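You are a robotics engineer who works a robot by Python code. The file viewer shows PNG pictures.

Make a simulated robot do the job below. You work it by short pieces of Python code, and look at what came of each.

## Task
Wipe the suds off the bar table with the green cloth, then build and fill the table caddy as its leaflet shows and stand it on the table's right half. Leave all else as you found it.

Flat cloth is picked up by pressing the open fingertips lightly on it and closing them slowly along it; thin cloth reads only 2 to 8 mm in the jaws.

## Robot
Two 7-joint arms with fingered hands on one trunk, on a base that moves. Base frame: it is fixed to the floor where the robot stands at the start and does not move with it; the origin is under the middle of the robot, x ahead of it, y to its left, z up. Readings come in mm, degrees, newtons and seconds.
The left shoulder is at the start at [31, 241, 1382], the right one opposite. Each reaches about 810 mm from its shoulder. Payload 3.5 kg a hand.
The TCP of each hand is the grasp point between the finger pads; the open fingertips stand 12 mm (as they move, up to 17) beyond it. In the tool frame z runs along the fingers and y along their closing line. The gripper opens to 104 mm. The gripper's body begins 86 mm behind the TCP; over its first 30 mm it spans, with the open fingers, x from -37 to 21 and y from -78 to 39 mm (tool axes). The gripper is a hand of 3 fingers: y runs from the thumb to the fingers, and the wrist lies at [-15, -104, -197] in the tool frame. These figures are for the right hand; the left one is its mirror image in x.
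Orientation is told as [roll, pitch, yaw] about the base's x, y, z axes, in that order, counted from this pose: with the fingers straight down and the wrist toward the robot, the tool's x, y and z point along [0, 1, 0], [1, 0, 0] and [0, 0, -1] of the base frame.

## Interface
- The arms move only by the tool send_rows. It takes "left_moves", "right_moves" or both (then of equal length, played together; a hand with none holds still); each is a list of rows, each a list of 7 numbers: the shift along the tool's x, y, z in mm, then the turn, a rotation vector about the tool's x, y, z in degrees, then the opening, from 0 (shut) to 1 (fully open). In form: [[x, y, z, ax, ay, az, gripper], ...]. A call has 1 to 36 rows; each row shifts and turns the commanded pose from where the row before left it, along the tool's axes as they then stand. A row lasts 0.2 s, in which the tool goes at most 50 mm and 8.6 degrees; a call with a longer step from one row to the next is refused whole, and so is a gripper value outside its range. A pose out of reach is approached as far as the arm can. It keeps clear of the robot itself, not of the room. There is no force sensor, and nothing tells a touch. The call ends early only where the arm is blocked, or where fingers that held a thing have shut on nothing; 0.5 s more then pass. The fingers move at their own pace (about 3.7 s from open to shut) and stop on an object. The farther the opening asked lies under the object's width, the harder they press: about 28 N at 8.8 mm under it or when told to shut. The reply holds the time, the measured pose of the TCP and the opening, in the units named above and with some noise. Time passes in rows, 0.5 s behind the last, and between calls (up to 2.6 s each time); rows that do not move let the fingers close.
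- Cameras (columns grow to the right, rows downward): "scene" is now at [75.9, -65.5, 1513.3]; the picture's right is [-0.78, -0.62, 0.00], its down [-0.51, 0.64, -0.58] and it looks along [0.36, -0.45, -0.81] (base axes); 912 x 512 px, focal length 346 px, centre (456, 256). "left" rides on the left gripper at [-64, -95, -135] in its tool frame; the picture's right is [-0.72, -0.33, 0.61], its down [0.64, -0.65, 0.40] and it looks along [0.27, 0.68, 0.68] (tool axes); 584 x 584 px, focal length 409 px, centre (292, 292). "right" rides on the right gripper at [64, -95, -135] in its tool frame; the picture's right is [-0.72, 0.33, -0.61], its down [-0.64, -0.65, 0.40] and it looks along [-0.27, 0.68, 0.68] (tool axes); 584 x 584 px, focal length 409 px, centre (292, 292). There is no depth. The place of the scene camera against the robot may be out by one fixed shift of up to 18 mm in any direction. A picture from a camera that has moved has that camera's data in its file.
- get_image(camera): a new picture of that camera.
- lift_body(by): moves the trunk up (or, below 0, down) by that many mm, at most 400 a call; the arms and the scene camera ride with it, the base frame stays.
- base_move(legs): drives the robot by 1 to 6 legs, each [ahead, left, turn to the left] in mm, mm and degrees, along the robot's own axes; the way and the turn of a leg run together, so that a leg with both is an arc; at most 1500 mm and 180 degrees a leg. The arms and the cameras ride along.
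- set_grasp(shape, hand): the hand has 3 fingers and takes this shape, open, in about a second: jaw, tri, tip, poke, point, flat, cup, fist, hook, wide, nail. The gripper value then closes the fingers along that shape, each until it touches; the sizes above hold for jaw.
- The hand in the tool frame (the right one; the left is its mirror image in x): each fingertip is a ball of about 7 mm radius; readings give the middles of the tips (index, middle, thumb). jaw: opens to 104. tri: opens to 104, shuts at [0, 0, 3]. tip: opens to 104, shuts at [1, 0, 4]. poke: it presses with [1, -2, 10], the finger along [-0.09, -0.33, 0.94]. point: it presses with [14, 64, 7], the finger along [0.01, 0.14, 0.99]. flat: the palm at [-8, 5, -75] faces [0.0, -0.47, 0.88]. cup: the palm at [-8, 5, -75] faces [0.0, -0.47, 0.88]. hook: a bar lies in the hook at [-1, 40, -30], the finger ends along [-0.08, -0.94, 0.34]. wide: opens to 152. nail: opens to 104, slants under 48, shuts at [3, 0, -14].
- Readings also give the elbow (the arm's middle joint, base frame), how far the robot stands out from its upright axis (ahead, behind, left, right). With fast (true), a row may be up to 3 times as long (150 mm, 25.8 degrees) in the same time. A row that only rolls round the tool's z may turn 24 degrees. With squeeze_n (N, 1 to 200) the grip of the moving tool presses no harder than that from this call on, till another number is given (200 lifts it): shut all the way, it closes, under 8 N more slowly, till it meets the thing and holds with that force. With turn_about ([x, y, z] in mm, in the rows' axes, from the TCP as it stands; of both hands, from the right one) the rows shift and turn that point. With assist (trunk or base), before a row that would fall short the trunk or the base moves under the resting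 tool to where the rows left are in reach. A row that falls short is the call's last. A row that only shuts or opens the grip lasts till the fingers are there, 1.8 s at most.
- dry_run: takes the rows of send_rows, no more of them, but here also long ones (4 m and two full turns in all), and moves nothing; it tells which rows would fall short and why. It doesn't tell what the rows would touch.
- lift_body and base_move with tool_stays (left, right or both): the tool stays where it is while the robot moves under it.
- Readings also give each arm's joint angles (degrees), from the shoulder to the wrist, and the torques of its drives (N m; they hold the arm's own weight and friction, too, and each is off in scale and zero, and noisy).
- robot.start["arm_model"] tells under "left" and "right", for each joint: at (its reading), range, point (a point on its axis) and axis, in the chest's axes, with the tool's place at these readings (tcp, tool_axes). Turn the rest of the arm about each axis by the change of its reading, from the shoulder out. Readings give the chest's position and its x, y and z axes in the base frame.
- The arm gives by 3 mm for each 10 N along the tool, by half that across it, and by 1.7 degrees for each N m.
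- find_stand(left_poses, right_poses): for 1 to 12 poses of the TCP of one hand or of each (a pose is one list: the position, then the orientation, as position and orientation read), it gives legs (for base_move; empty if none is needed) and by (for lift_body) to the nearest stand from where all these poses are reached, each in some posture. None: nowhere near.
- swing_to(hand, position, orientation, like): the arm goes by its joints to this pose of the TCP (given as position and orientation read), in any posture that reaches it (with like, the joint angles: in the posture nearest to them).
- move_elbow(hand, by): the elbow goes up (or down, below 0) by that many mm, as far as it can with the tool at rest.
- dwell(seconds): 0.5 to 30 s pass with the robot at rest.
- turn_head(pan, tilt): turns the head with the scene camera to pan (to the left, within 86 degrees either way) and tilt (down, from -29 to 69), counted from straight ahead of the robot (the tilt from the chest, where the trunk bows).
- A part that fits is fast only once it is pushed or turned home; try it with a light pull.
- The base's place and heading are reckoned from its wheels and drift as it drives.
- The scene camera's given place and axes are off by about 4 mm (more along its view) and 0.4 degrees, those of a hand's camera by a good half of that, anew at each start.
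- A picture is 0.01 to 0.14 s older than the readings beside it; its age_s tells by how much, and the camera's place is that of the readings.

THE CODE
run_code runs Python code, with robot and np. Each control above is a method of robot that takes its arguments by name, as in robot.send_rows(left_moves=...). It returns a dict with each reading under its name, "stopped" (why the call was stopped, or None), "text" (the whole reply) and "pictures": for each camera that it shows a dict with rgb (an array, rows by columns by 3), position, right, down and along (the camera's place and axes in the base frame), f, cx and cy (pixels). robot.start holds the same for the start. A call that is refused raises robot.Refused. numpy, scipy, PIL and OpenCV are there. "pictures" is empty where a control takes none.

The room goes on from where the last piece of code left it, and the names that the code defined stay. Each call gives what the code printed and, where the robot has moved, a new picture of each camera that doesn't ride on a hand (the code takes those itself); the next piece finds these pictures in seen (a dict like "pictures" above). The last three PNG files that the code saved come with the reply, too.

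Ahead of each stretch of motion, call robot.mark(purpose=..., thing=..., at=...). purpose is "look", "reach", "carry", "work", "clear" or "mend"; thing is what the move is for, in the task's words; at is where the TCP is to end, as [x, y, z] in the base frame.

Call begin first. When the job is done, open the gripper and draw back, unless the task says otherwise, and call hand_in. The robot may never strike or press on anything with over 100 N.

Request:
begin()

```text
The code runs in /workdir/runs/start0.
clock: 0.0
left_position: [346.1, -28.8, 1037.0]
left_orientation: [0.0, 0.0, 0.0]
left_finger_gap: 103.7
left_shape: jaw
left_fingertips: [[-6.6, 57.3, 2.7], [10.5, 58.5, 4.2], [-0.3, -58.9, 2.2]]
left_joint angles: [15.9, -3.8, -55.2, 114.7, -21.2, -103.2, 47.4]
left_joint torques: [7.13, -5.1, 0.86, 4.37, -0.32, 0.46, 0.11]
left_elbow: [120.7, 197.0, 1096.2]
right_position: [322.1, -346.1, 1018.0]
right_orientation: [0.1, 0.0, -0.1]
right_finger_gap: 103.5
right_shape: jaw
right_fingertips: [[6.1, 59.0, 2.7], [-10.9, 58.5, 4.0], [0.1, -58.2, 2.1]]
right_joint angles: [-26.0, 42.0, 11.5, 134.6, 29.7, -68.5, 23.0]
right_joint torques: [1.93, 6.68, 3.45, 3.62, -0.2, 0.5, 0.06]
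right_elbow: [-47.7, -446.5, 1174.8]
trunk travel left (down, up): [-477.0, 277.0]
robot x, y, heading: [-0.0, 0.7, 0.2]
stands out: [422.0, 240.0, 301.0, 521.0]
chest position: [10.3, -0.9, 1382.0]
chest axes: [[0.9996, 0.0, -0.0294], [0.0, 1.0, 0.0], [0.0294, 0.0, 0.9996]]
head pan, tilt: [-51.4, 54.5]
at 0 s; pictures: scene
```

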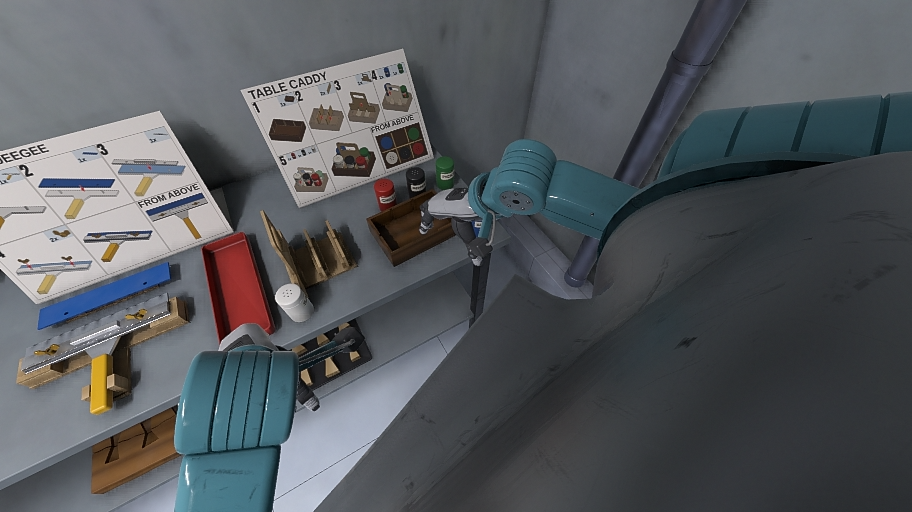

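```python
from PIL import Image
import json
print(robot.start.keys())
print(robot.start["arm_model"])
p=robot.start['pictures']['scene']
print({k:v for k,v in p.items() if k!='rgb'})
def crop(p,box,s=4,name='c.png'):
    im=Image.fromarray(np.asarray(p['rgb']).astype('uint8')).crop(box)
    im=im.resize((int(im.width*s),int(im.height*s)),Image.LANCZOS); im.save(name)
crop(p,(230,40,450,220),6,'a.png')
l=robot.get_image(camera='left'); r=robot.get_image(camera='right')
print(l['text'])
Image.fromarray(l['pictures']['left']['rgb']).save('l.png')
Image.fromarray(r['pictures']['right']['rgb']).save('r.png')
```

```text
dict_keys(['stopped', 'text', 'clock', 'left_position', 'left_orientation', 'left_finger_gap', 'left_shape', 'left_fingertips', 'left_joint angles', 'left_joint torques', 'left_elbow', 'right_position', 'right_orientation', 'right_finger_gap', 'right_shape', 'right_fingertips', 'right_joint angles', 'right_joint torques', 'right_elbow', 'trunk travel left (down, up)', 'robot x, y, heading', 'stands out', 'chest position', 'chest axes', 'head pan, tilt', 'pictures', 'arm_model'])
{'left': {'at': [15.93, -3.78, -55.2, 114.68, -21.23, -103.24, 47.45], 'range': [[-66.0, 170.0], [-23.0, 147.0], [-147.0, 147.0], [2.0, 144.0], [-164.0, 164.0], [-115.0, 115.0], [-172.0, 172.0]], 'point': [[20.0, 173.5, 0.0], [20.0, 240.5, 0.0], [44.8, 234.6, -86.8], [117.9, 197.1, -283.4], [164.5, 121.7, -253.4], [234.7, -14.1, -141.6], [269.1, -14.1, -184.5]], 'axis': [[0.0, -1.0, 0.0], [0.9616, 0.0, 0.2744], [-0.2738, 0.0659, 0.9595], [-0.8, -0.5694, -0.1892], [-0.3708, 0.717, -0.5902], [-0.5749, -0.6764, -0.4605], [-0.6251, -0.0001, 0.7805]], 'slides': [False, False, False, False, False, False, False], 'tcp': [344.9, -29.2, -335.7], 'tool_axes': [[-0.0002, 1.0, 0.0], [0.9996, 0.0002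, 0.0295], [0.0295, 0.0, -0.9996]]}, 'right': {'at': [-26.02, 42.01, 11.48, 134.62, 29.67, -68.46, 23.03], 'range': [[-66.0, 170.0], [-23.0, 147.0], [-147.0, 147.0], [2.0, 144.0], [-164.0, 164.0], [-115.0, 115.0], [-172.0, 172.0]], 'point': [[20.0, -173.5, 0.0], [20.0, -240.5, 0.0], [-9.5, -301.1, -60.4], [-51.3, -446.6, -210.3], [40.9, -430.8, -208.1], [210.8, -361.7, -161.1], [245.2, -361.7, -204.0]], 'axis': [[0.0, -1.0, 0.0], [-0.8986, 0.0, 0.4387], [-0.326, -0.6693, -0.6677], [0.1088, -0.7281, 0.6768], [0.8974, 0.3648, 0.2482], [0.3062, -0.9199, 0.245], [0.6249, 0.0001, -0.7807]], 'slides': [False, False, False, False, False, False, False], 'tcp': [320.9, -346.6, -355.2], 'tool_axes': [[-0.0008, 1.0, -0.0005], [0.9996, 0.0009, 0.0293], [0.0293, -0.0005, -0.9996]]}}
{'position': array([  75.9,  -65.5, 1513.3]), 'right': array([-0.782 , -0.6232,  0.    ]), 'down': array([-0.5073,  0.6366, -0.5808]), 'along': array([ 0.362 , -0.4542, -0.814 ]), 'f': 345.7, 'cx': 456.0, 'cy': 256.0, 'age_s': 0.029}
taken
at 0 s; pictures: a.png, l.png, r.png
```

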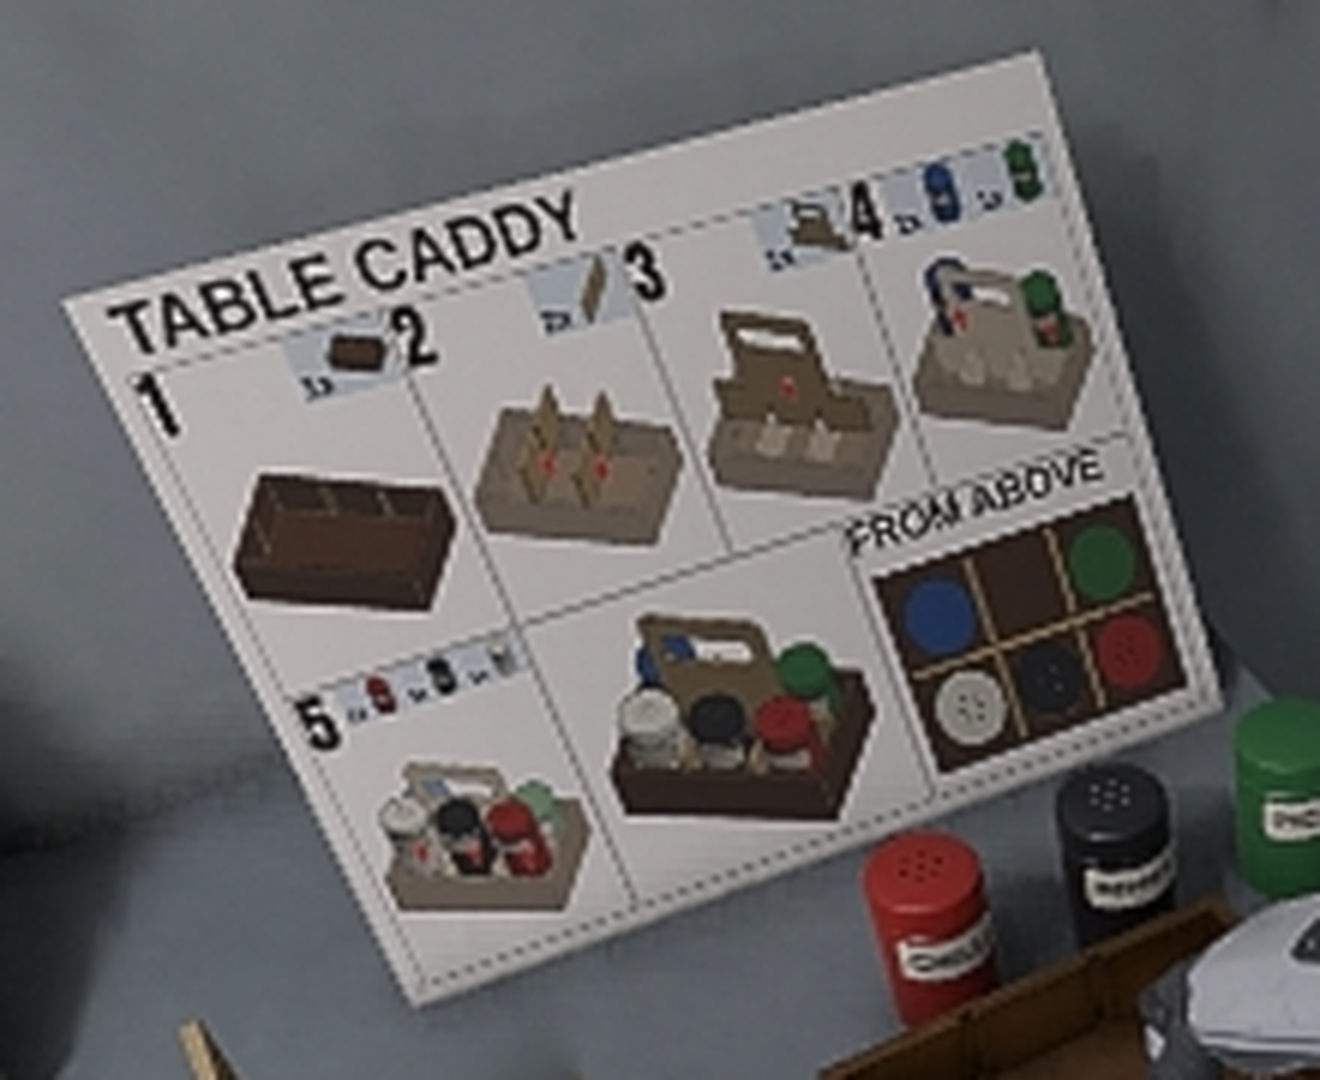

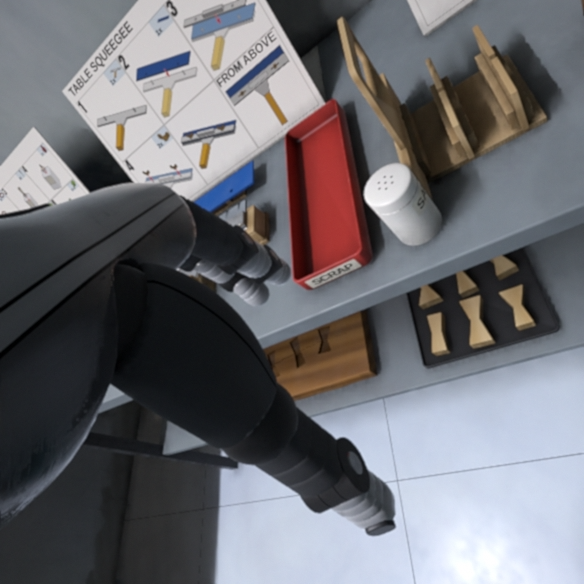

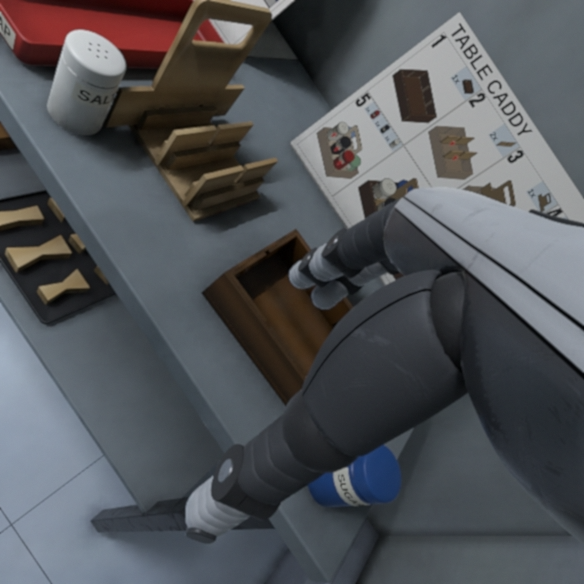

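```python
S0=robot.start['pictures']['scene']; L0=l['pictures']['left']; R0=r['pictures']['right']
def pic(cam,name=None):
    p=robot.get_image(camera=cam)['pictures'][cam]
    if name: Image.fromarray(p['rgb']).save(name)
    return p
robot.mark(purpose='look',thing='bar table and green cloth',at=[346,-29,1037])
o=robot.turn_head(pan=10,tilt=35); S1=pic('scene','s1.png')
o=robot.turn_head(pan=80,tilt=30); S2=pic('scene')
print(o['text'])
```

```text
clock: 3.5
left_position: [346.1, -28.8, 1037.0]
left_orientation: [0.0, 0.0, 0.0]
left_finger_gap: 103.7
left_shape: jaw
left_fingertips: [[-6.6, 57.3, 2.7], [10.5, 58.5, 4.2], [-0.3, -58.9, 2.2]]
left_joint angles: [15.9, -3.8, -55.2, 114.7, -21.2, -103.2, 47.4]
left_joint torques: [7.0, -4.91, 0.72, 4.4, -0.35, 0.46, 0.12]
left_elbow: [120.7, 197.0, 1096.2]
right_position: [322.0, -346.1, 1018.0]
right_orientation: [0.1, 0.0, 0.0]
right_finger_gap: 103.5
right_shape: jaw
right_fingertips: [[6.1, 59.0, 2.7], [-10.9, 58.5, 4.0], [0.1, -58.2, 2.1]]
right_joint angles: [-26.0, 42.0, 11.5, 134.6, 29.7, -68.5, 23.0]
right_joint torques: [2.09, 6.64, 3.52, 3.51, -0.16, 0.45, 0.04]
right_elbow: [-47.7, -446.5, 1174.8]
trunk travel left (down, up): [-477.0, 277.0]
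robot x, y, heading: [-0.0, 0.7, 0.2]
stands out: [422.0, 240.0, 301.0, 521.0]
chest position: [10.3, -0.9, 1382.0]
chest axes: [[0.9996, 0.0, -0.0294], [0.0, 1.0, 0.0], [0.0294, 0.0, 0.9996]]
head pan, tilt: [80.0, 30.1]
at 4 s; pictures: scene, s1.png
```

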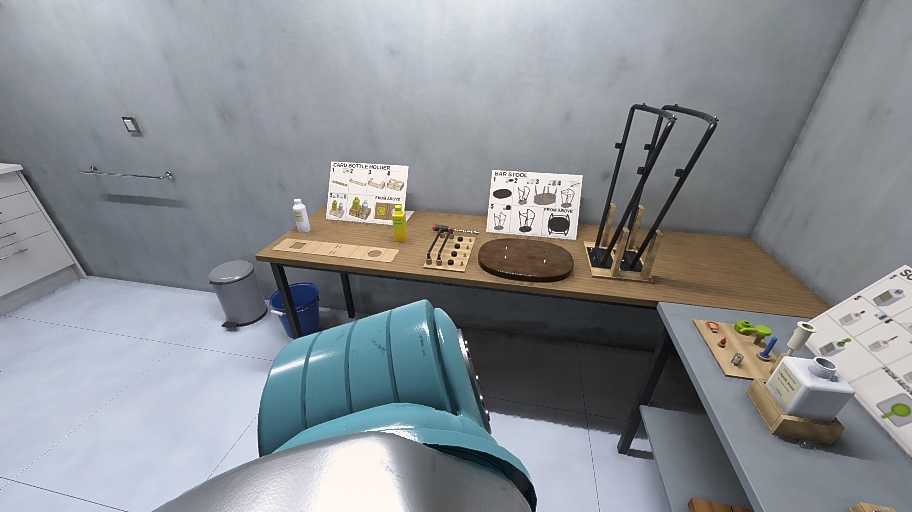

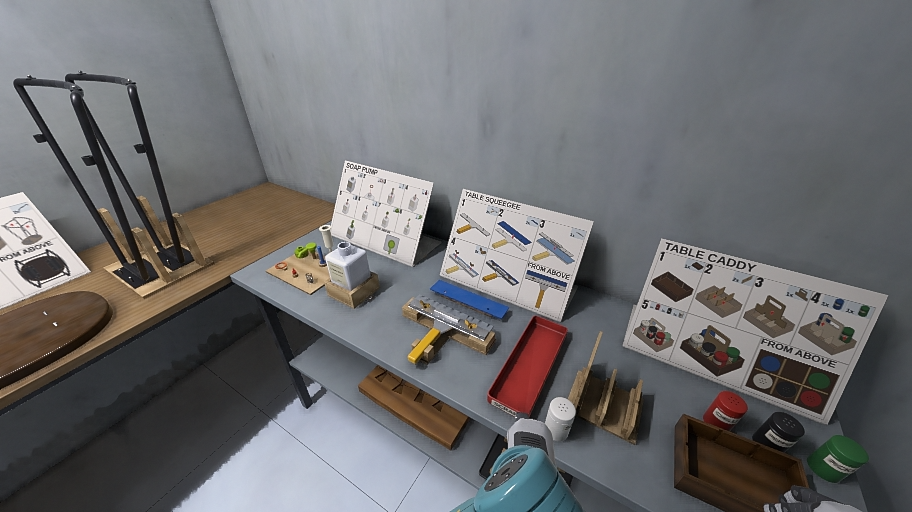

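```python
def ray(p,u,v):
    d=p['along']+p['right']*(u-p['cx'])/p['f']+p['down']*(v-p['cy'])/p['f']
    return np.array(p['position'],float),d/np.linalg.norm(d)
def onz(p,u,v,z):
    o,d=ray(p,u,v); return o+d*(z-o[2])/d[2]
def tri(*obs):
    A=np.zeros((3,3));b=np.zeros(3);rs=[]
    for p,u,v in obs:
        o,d=ray(p,u,v);M=np.eye(3)-np.outer(d,d);A+=M;b+=M@o;rs.append((o,M))
    x=np.linalg.solve(A,b)
    return x.round(1),[round(float(np.linalg.norm(M@(x-o))),1) for o,M in rs]
def proj(p,X):
    d=np.array(X,float)-p['position'];z=d@p['along']
    return np.stack([p['cx']+p['f']*(d@p['right'])/z,p['cy']+p['f']*(d@p['down'])/z],-1)
np.set_printoptions(precision=1,suppress=True)
print('salt top',tri((S0,289,294),(L0,386,184),(R0,96,51),(S1,562,408)))
print('leaflet bl',tri((S0,299,207),(L0,424,35),(R0,291,143),(S1,623,345)))
print('box',tri((S0,394,265),(R0,204,292),(S1,674,487)))
print('leaflet tl',tri((S0,240,90),(R0,460,13),(S1,662,239)))
print('floor',onz(S0,590,298,0),onz(S0,545,262,0),onz(S2,622,452,0),onz(S2,240,325,0),onz(S2,85,277,0))
crop(S1,(600,220,912,512),4,'a.png')
crop(S0,(240,130,520,340),5,'b.png')
```

```text
salt top (array([ 553.1, -121.4,  895.3]), [4.2, 2.6, 4.3, 1.8])
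leaflet bl (array([ 819.6, -308.5,  816.3]), [7.1, 4.6, 8.3, 6.4])
box (array([ 469.4, -327.5,  837.7]), [5.0, 3.3, 1.7])
leaflet tl (array([ 958.6, -362.9, 1073.9]), [7.3, 12.1, 7.4])
floor [   71.2 -1123.5     0. ] [  354.8 -1173.9     0. ] [941.6 872.2   0. ] [-1071.   2094.6     0. ] [-2518.6  2937.1     0. ]
at 4 s; pictures: a.png, b.png
```

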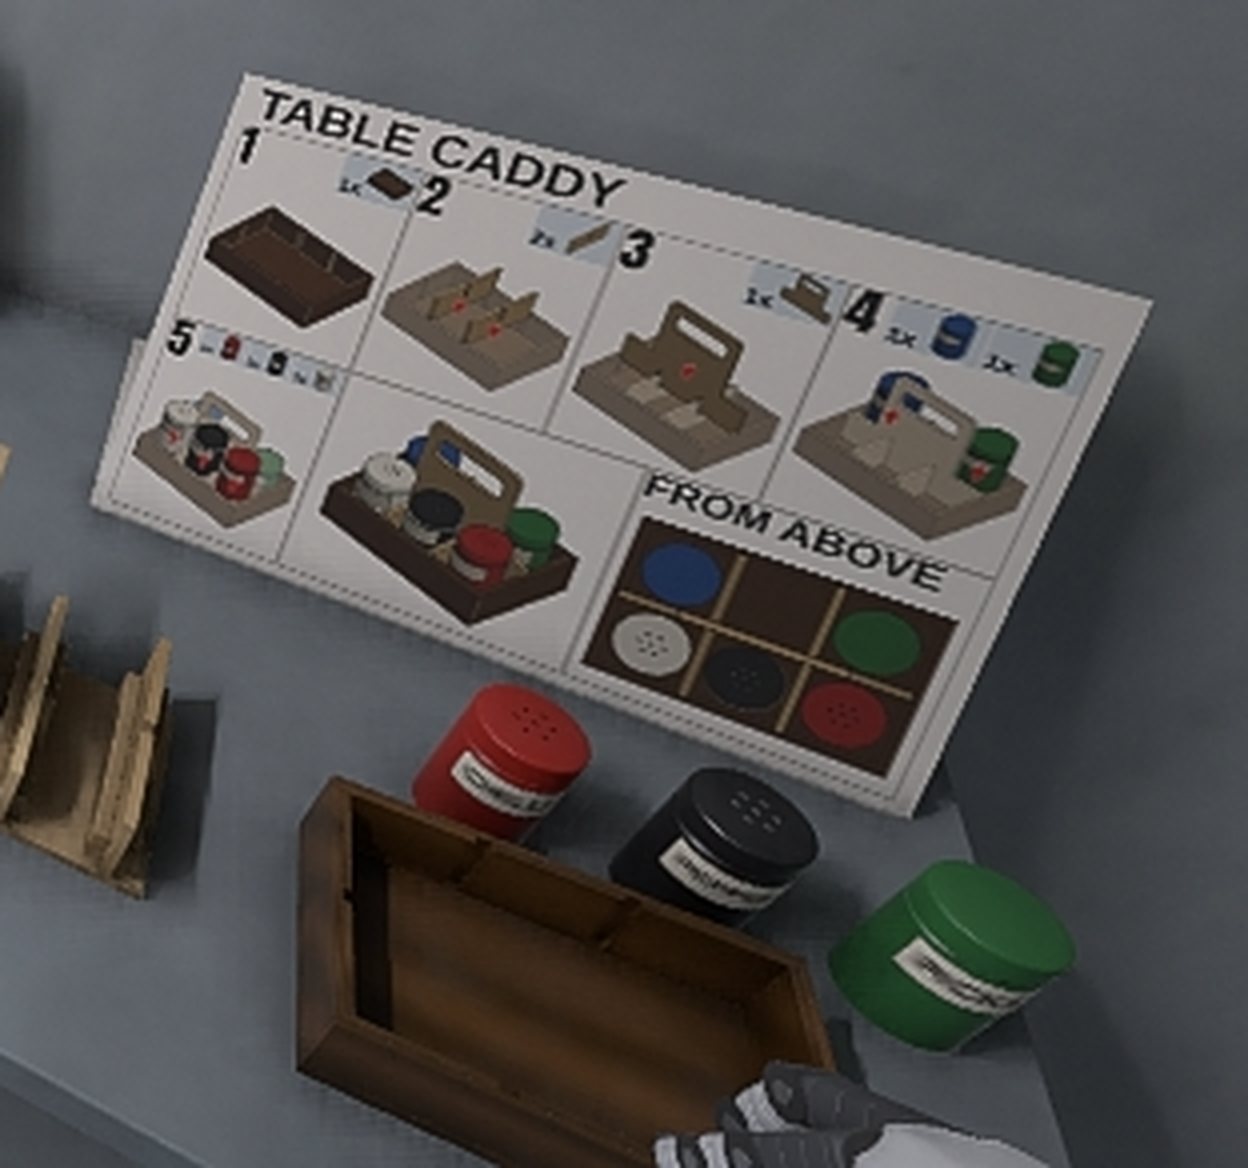

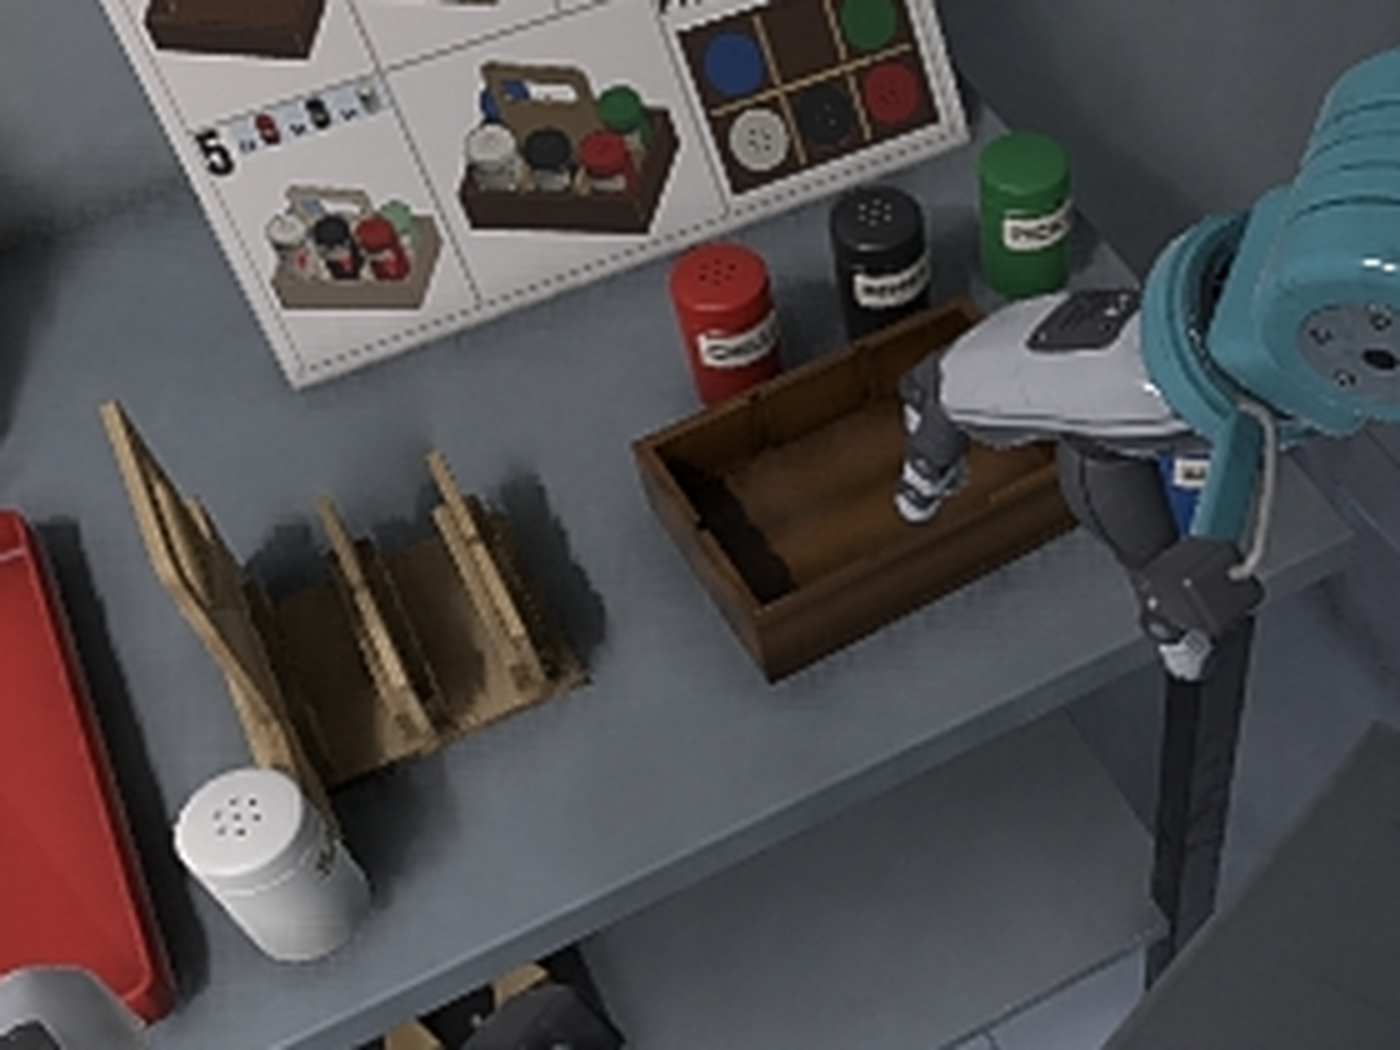

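```python
robot.mark(purpose='look',thing='bar table and green cloth',at=[29,346,1037])
o=robot.base_move(legs=[[0,0,85]])
print(o['stopped'],o['robot x, y, heading'])
S3=pic('scene')
```

```text
None [-1.9, 4.3, 84.4]
at 8 s; pictures: scene
```

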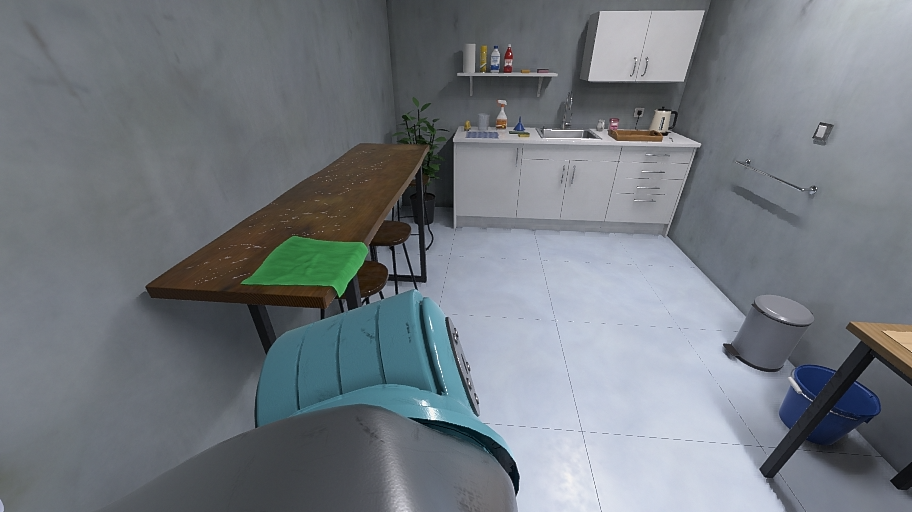

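```python
crop(S3,(130,125,460,330),4.5,'a.png')
print({k:v for k,v in S3.items() if k!='rgb'})
print('leg foot',onz(S3,425,282,0))
for z in (1000,1050,1100):
    print(z,[onz(S3,u,v,z) for u,v in [(146,287),(322,297),(429,145),(360,143)]])
print('tile line',onz(S3,556,320,0),onz(S3,600,500,0),onz(S3,535,233,0))
```

```text
{'position': array([-100.7,   52.1, 1554.7]), 'right': array([0.3, 1. , 0. ]), 'down': array([ 0.5, -0.1, -0.9]), 'along': array([-0.8,  0.2, -0.5]), 'f': 345.7, 'cx': 456.0, 'cy': 256.0, 'age_s': 0.033}
leg foot [-2356.9   424.5     0. ]
1000 [array([-1088.9,  -565.1,  1000. ]), array([-909.7,  -92.4, 1000. ]), array([-2611.1,   549.3,  1000. ]), array([-2811.6,    73.6,  1000. ])]
1050 [array([-999.8, -509.4, 1050. ]), array([-836.8,  -79.4, 1050. ]), array([-2384.8,   504.5,  1050. ]), array([-2567.3,    71.7,  1050. ])]
1100 [array([-910.7, -453.8, 1100. ]), array([-763.9,  -66.3, 1100. ]), array([-2158.5,   459.7,  1100. ]), array([-2322.9,    69.7,  1100. ])]
tile line [-1668.8  1194.6     0. ] [-634.2  805.2    0. ] [-2922.1  1669.2     0. ]
at 8 s; pictures: a.png
```

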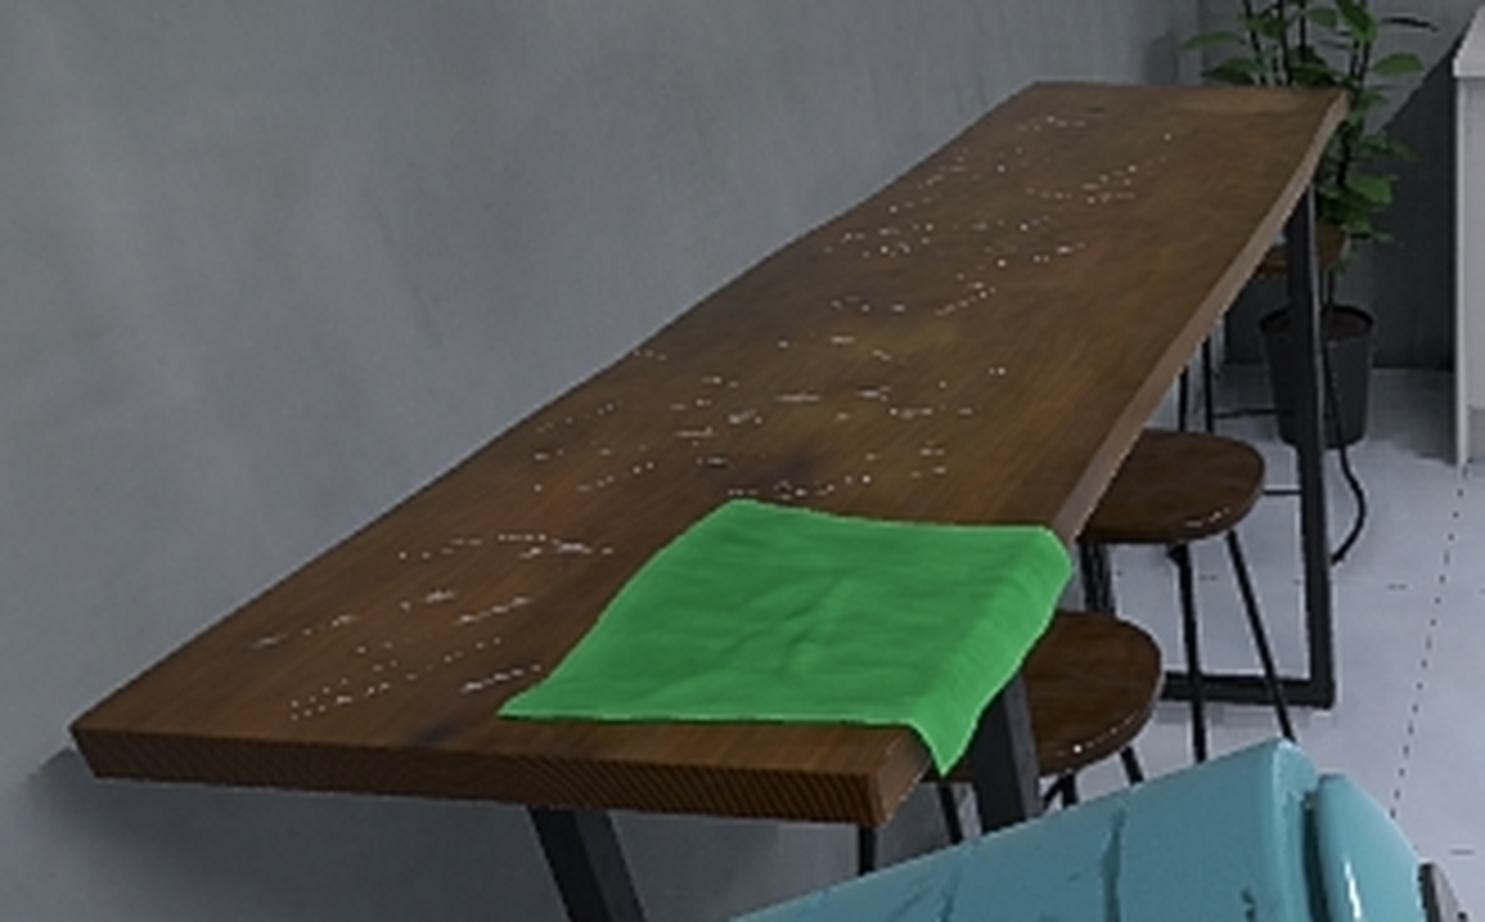

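```python
TH=np.radians(159.3); A=np.array([np.cos(TH),np.sin(TH),0]); B=np.array([-np.sin(TH),np.cos(TH),0]); C0=np.array([-850,-82,0.])
def T(a,b,z=0): return C0+a*A+b*B+np.array([0,0,z])
def toT(X): d=np.array(X)-C0; return np.stack([d@A,d@B,d[...,2]],-1)
print('stools',toT(onz(S3,388,270,750)),toT(onz(S3,411,229,750)),'leg',toT(onz(S3,425,282,0)))
st=o
def leg_to(x,y,h,frm=None):
    x0,y0,h0=frm if frm is not None else st['robot x, y, heading']
    dh=(h-h0+180)%360-180; t=np.radians(h0); 
    d=np.array([[np.cos(t),np.sin(t)],[-np.sin(t),np.cos(t)]])@np.array([x-x0,y-y0])
    w=np.radians(dh)
    if abs(w)>1e-3:
        V=np.array([[np.sin(w),-(1-np.cos(w))],[1-np.cos(w),np.sin(w)]])/w
        d=np.linalg.solve(V,d)
    return [float(d[0]),float(d[1]),float(dh)]
print(toT([0,0,0]))
w1=T(-350,-560); lg=leg_to(w1[0],w1[1],165); print(w1,lg)
robot.mark(purpose='reach',thing='green cloth',at=T(170,110,1040).tolist())
st=robot.lift_body(by=200); print(st['stopped'],st['right_position'],st['chest position'],st['chest axes'],st['stands out'])
st=robot.base_move(legs=[lg]); print(st['stopped'],st['robot x, y, heading'])
S4=pic('scene')
```

```text
stools [583.6  17.6 750. ] [997.6   1.  750. ] leg [1588.7   58.8    0. ]
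[-766.1 -377.2    0. ]
[-324.6  318.1    0. ] [480.3917380610512, 94.27049298247412, 80.60000000000002]
None [376.4, 286.2, 1218.4] [-0.2, 1.2, 1583.9] [[0.0968, 0.9953, -0.0015], [-0.9953, 0.0968, 0.0001], [0.0002, 0.0014, 1.0]] [422.0, 240.0, 304.0, 519.0]
None [-319.7, 298.0, 166.1]
at 15 s; pictures: scene
```

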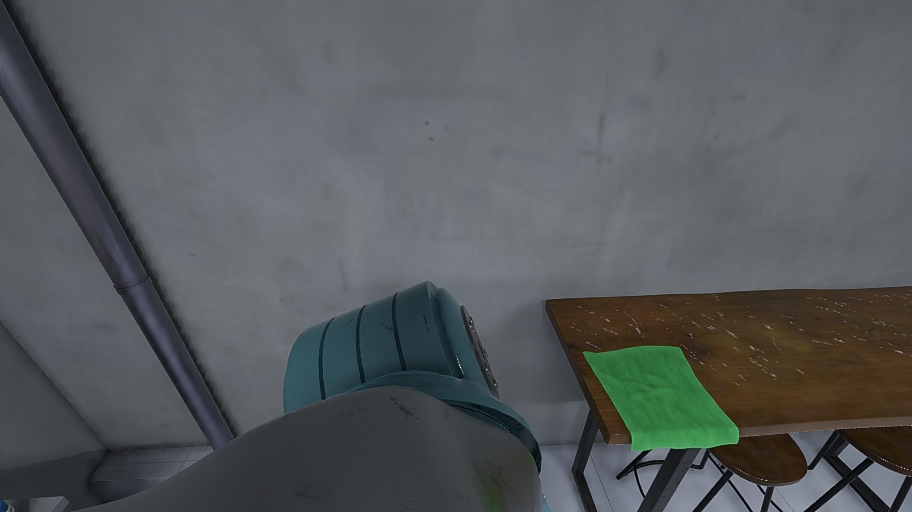

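```python
for n,a_,b_ in [('back',(146,286.5),(545.5,299.5)),('front',(322.5,297),(608,434)),('cloth',(241,283.7),(583,351.5)),('cloth2',(292.5,236),(680,347))]:
    x,e=tri((S3,*a_),(S4,*b_)); print(n,x,e,toT(x))
crop(S4,(530,270,912,470),4,'a.png')
print([toT(onz(S4,u,v,1040)) for u,v in [(545.5,299.5),(910,287),(608,434),(910,416)]], 'wall',toT(onz(S4,560,446,0)),toT(onz(S4,110,452,0)))
```

```text
back [-1047.   -539.9  1026.3] [2.1, 2.1] [  22.4  498.  1026.3]
front [-876.4  -85.  1022.4] [0.3, 0.3] [  23.6   12.1 1022.4]
cloth [-999.4 -301.7 1022.3] [0.9, 0.9] [  62.1  258.3 1022.3]
cloth2 [-1273.8  -203.4  1019.1] [0.7, 0.7] [ 353.5  263.4 1019.1]
[array([  15.6,  483.6, 1040. ]), array([1335.1,  475.1, 1040. ]), array([  14.8,    1. , 1040. ]), array([ 725.2,    1. , 1040. ])] wall [258.8 588.    0. ] [-2051.9   698.6     0. ]
at 15 s; pictures: a.png
```

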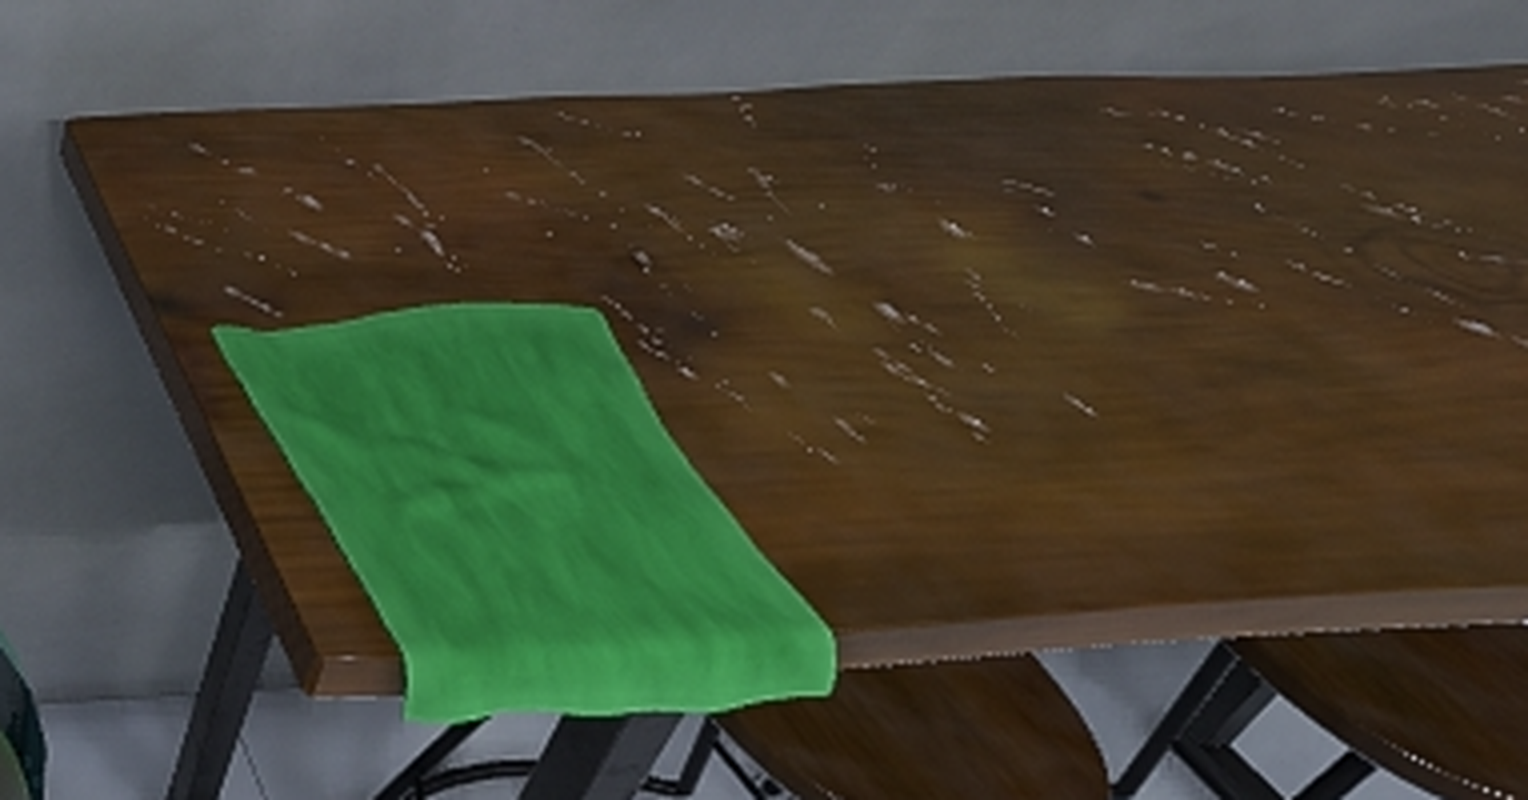

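```python
w=T(60,-370); lg=leg_to(w[0],w[1],249.3); print(w,lg)
st=robot.base_move(legs=[lg]); print(st['stopped'],st['robot x, y, heading'])
st=robot.turn_head(pan=-30,tilt=45)
print(st['text'])
S5=pic('scene'); R5=pic('right','r.png'); L5=pic('left','l.png')
```

```text
[-775.3  285.3    0. ] [447.6184806109996, -219.34687829790877, 83.20000000000005]
None [-769.8, 288.3, -110.5]
clock: 22.0
left_position: [-916.9, -23.0, 1237.3]
left_orientation: [0.0, 0.0, -110.3]
left_finger_gap: 103.7
left_shape: jaw
left_fingertips: [[-6.6, 57.3, 2.7], [10.5, 58.5, 4.2], [-0.3, -58.9, 2.2]]
left_joint angles: [19.8, -0.9, -58.0, 113.0, -15.5, -104.0, 52.9]
left_joint torques: [7.88, -4.56, 1.51, 4.35, -0.36, 0.44, 0.11]
left_elbow: [-621.5, 90.3, 1306.3]
right_position: [-1206.3, 109.7, 1218.8]
right_orientation: [0.0, 0.0, -110.3]
right_finger_gap: 103.6
right_shape: jaw
right_fingertips: [[6.1, 59.0, 2.7], [-10.9, 58.5, 4.0], [0.1, -58.2, 2.1]]
right_joint angles: [-24.7, 41.6, 10.1, 132.9, 29.7, -69.3, 22.3]
right_joint torques: [2.15, 6.95, 3.46, 3.59, -0.19, 0.53, 0.05]
right_elbow: [-1169.3, 488.8, 1369.3]
trunk travel left (down, up): [-678.0, 76.0]
robot x, y, heading: [-769.9, 288.2, -110.5]
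stands out: [422.0, 240.0, 304.0, 519.0]
chest position: [-769.6, 288.8, 1585.0]
chest axes: [[-0.3475, -0.9377, -0.0013], [0.9377, -0.3475, 0.0], [-0.0005, -0.0013, 1.0]]
head pan, tilt: [-30.0, 45.1]
at 22 s; pictures: scene, r.png, l.png
```

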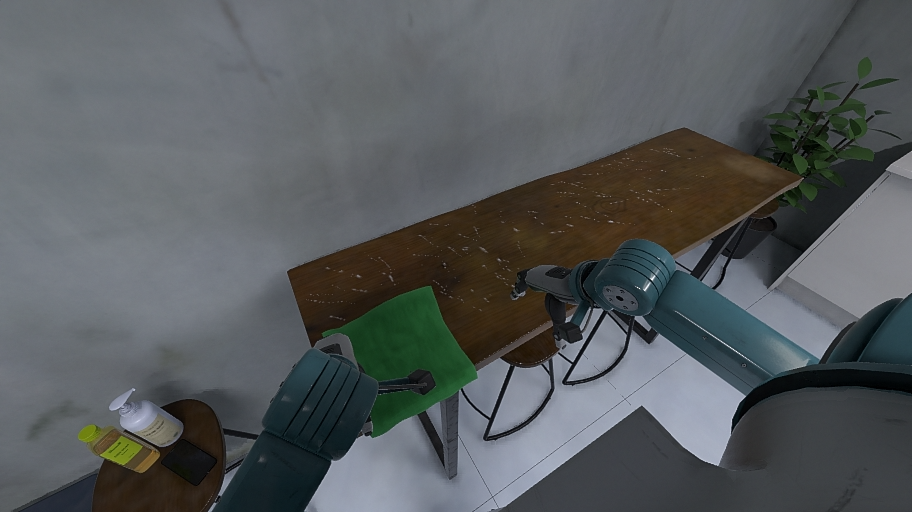

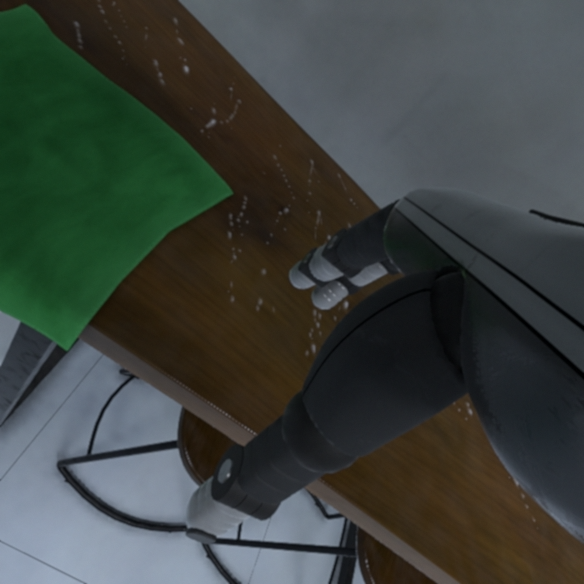

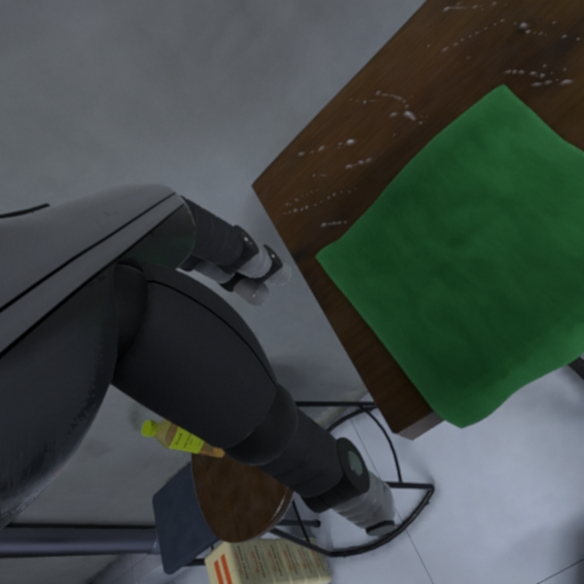

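```python
import cv2
for n,obs in [('cloth br',[(R5,233,192),(L5,503.5,84)]),('cloth br3',[(R5,233,192),(L5,503.5,84),(S5,431,286)]),('cloth bl',[(R5,25,4),(L5,315,257)]),('cloth bl3',[(R5,25,4),(L5,315,257),(S5,322,333.5)]),('corner',[(L5,251,185),(S5,287,271)]),('farb',[(S3,360,143),(S5,684,127)]),('farf',[(S3,429,145),(S5,803,177)])]:
    x,e=tri(*obs); print(n,x,e,toT(x))
print('stool feet',[toT(onz(S5,u,v,0)) for u,v in [(485,440),(530,420),(553,385),(564,383),(610,370),(627,345),(452,478)]])
print('left stool',[toT(onz(L5,u,v,0)) for u,v in [(433,487),(360,550)]],toT(tri((L5,148,428),(S5,86,433))[0]))
def topdown(p,z,a0=-50,a1=1850,b0=-100,b1=560,s=0.8):
    aa,bb=np.meshgrid(np.arange(a0,a1,1/s),np.arange(b1,b0,-1/s))
    X=C0+aa[...,None]*A+bb[...,None]*B+np.array([0,0,z])
    uv=proj(p,X).astype('float32')
    im=cv2.remap(np.asarray(p['rgb']),uv[...,0],uv[...,1],cv2.INTER_CUBIC)
    im=np.clip(im*1.5,0,255).astype('uint8')
    for a in range(int(np.ceil(a0/100))*100,int(a1),100):
        x=int((a-a0)*s); cv2.line(im,(x,0),(x,10),(255,255,0),1); cv2.putText(im,str(a),(x+2,20),0,0.4,(255,255,0))
    for b in range(int(np.ceil(b0/100))*100,int(b1),100):
        y=int((b1-b)*s); cv2.line(im,(0,y),(10,y),(255,255,0),1); cv2.putText(im,str(b),(10,y),0,0.4,(255,255,0))
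    return im
Image.fromarray(topdown(S5,1022)).save('a.png')
```

```text
cloth br [-1257.   -201.5  1015.9] [0.5, 0.5] [ 338.5  255.6 1015.9]
cloth br3 [-1264.6  -212.8  1007.9] [4.2, 3.6, 5.6] [ 341.6  268.9 1007.9]
cloth bl [-989.1 -296.8 1014.7] [1.7, 1.7] [  54.2  250.1 1014.7]
cloth bl3 [-989.1 -314.6 1004.2] [6.1, 3.7, 6.9] [  47.9  266.8 1004.2]
corner [-1058.   -604.8   975.2] [1.1, 1.1] [  9.8 562.6 975.2]
farb [-2628.7    60.8  1044.4] [13.2, 13.2] [1714.4  495.1 1044.4]
farf [-2537.8   518.6  1019.4] [16.1, 16.1] [1791.1   34.8 1019.4]
stool feet [array([479.9, 107.6,   0. ]), array([715.8,  75.1,   0. ]), array([927. , 153.8,   0. ]), array([983.5, 133.9,   0. ]), array([1245.2,   67.2,    0. ]), array([1443. ,  126.5,    0. ]), array([273.9,  51.1,   0. ])]
left stool [array([-267.5,  201. ,    0. ]), array([-587. ,  157.7,    0. ])] [-551.1  424.3  808.3]
at 22 s; pictures: a.png
```

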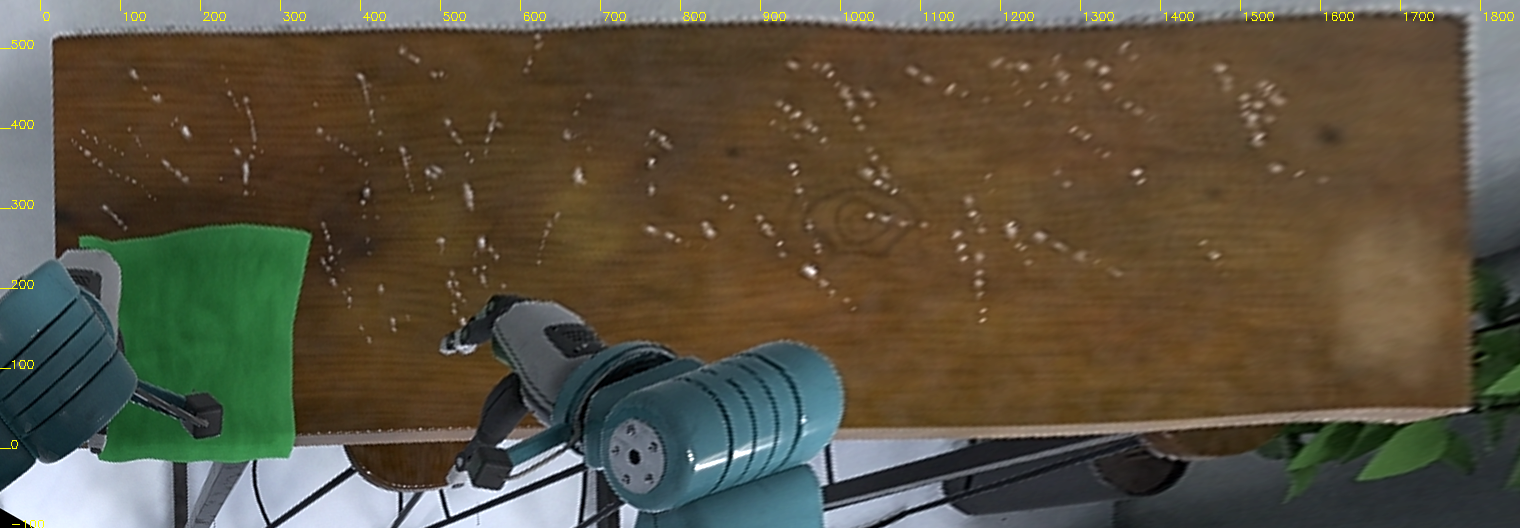

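```python
from scipy.spatial.transform import Rotation as Rot, Slerp
from scipy.optimize import least_squares
RD=np.array([[0,1,0],[1,0,0],[0,0,-1.]])
def Rof(rpy): return Rot.from_euler('xyz',rpy,degrees=True).as_matrix()@RD
def rpyof(R): return Rot.from_matrix(R@RD.T).as_euler('xyz',degrees=True)
def pose(h,s=None):
    s=s or st; return np.array(s[h+'_position'],float),Rof(s[h+'_orientation'])
AM=robot.start['arm_model']
def fk(h,q):
    m=AM[h]; R=np.eye(3); t=np.zeros(3); pts=[]
    for i in range(7):
        p=np.array(m['point'][i]); ax=np.array(m['axis'][i]); ax=ax/np.linalg.norm(ax)
        pts.append(R@p+t)
        Ri=Rot.from_rotvec(ax*np.radians(q[i]-m['at'][i])).as_matrix()
        t=t+R@(p-Ri@p); R=R@Ri
    return R@np.array(m['tcp'])+t, R@np.array(m['tool_axes']).T, np.array(pts)
def chest(s=None):
    s=s or st; return np.array(s['chest position']),np.array(s['chest axes']).T
def ik(h,P,R,q0=None,ch=None,w=0.02):
    c,Rc=ch or chest(); Pc=Rc.T@(np.array(P)-c); Rr=Rc.T@R
    rg=np.array(AM[h]['range']); q0=np.clip(np.array(st[h+'_joint angles'] if q0 is None else q0,float),rg[:,0]+2.1,rg[:,1]-2.1)
    def f(q):
        p,r,_=fk(h,q); return np.r_[p-Pc,3*np.degrees(Rot.from_matrix(r@Rr.T).as_rotvec()),w*(q-q0)]
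    s=least_squares(f,q0,bounds=(rg[:,0]+2,rg[:,1]-2))
    return s.x,round(float(np.linalg.norm(s.fun[:6])),1),Rc@fk(h,s.x)[2][3]+c
for h in('left','right'):
    p,R,_=fk(h,st[h+'_joint angles']); c,Rc=chest(); print(Rc@p+c,pose(h)[0],rpyof(Rc@R))
print([onz(S0,u,v,250) for u,v in [(312,510),(400,405),(470,325),(512,278)]],[onz(L0,u,v,250) for u,v in [(583,583),(400,583)]],[onz(R0,u,v,250) for u,v in [(0,583),(0,400)]])
print([onz(R5,u,v,250)[:2] for u,v in [(0,583)]])
for b in (350,400,450):
  for pit in (0,-20,-35):
    print(b,pit,robot.find_stand(right_poses=[T(250,b,1028).tolist()+[0,pit,-110.7]])['text'].replace('\n',' '))
```

```text
[-916.4  -24.2 1237.8] [-916.9  -23.  1237.3] [   0.1    0.1 -110.3]
[-1206.4   109.1  1219.9] [-1206.3   109.7  1218.8] [  -0.1    0.  -110.3]
[array([396.6, 212.6, 250. ]), array([ 396.4, -159.1,  250. ]), array([ 387.1, -544.2,  250. ]), array([ 377.3, -829.5,  250. ])] [array([240.1,  46.4, 250. ]), array([357.3, 343.9, 250. ])] [array([ 216.9, -418.3,  250. ]), array([ 431.1, -226.1,  250. ])]
[array([-1264.7,   243.9])]
350 0 legs: [[225.0, 0.0, 0.0]] by: -100.0
350 -20 legs: [[75.0, 0.0, 0.0]] by: -300.0
350 -35 legs: [] by: -400.0
400 0 legs: [[225.0, 0.0, 0.0]] by: -200.0
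400 -20 legs: [[75.0, 0.0, 0.0]] by: -400.0
400 -35 legs: [[75.0, 0.0, 0.0]] by: -400.0
450 0 legs: [[225.0, 75.0, 0.0]] by: -300.0
450 -20 legs: [[225.0, 0.0, 0.0]] by: -200.0
450 -35 legs: [[150.0, 0.0, 0.0]] by: -300.0
at 22 s; pictures: scene
```

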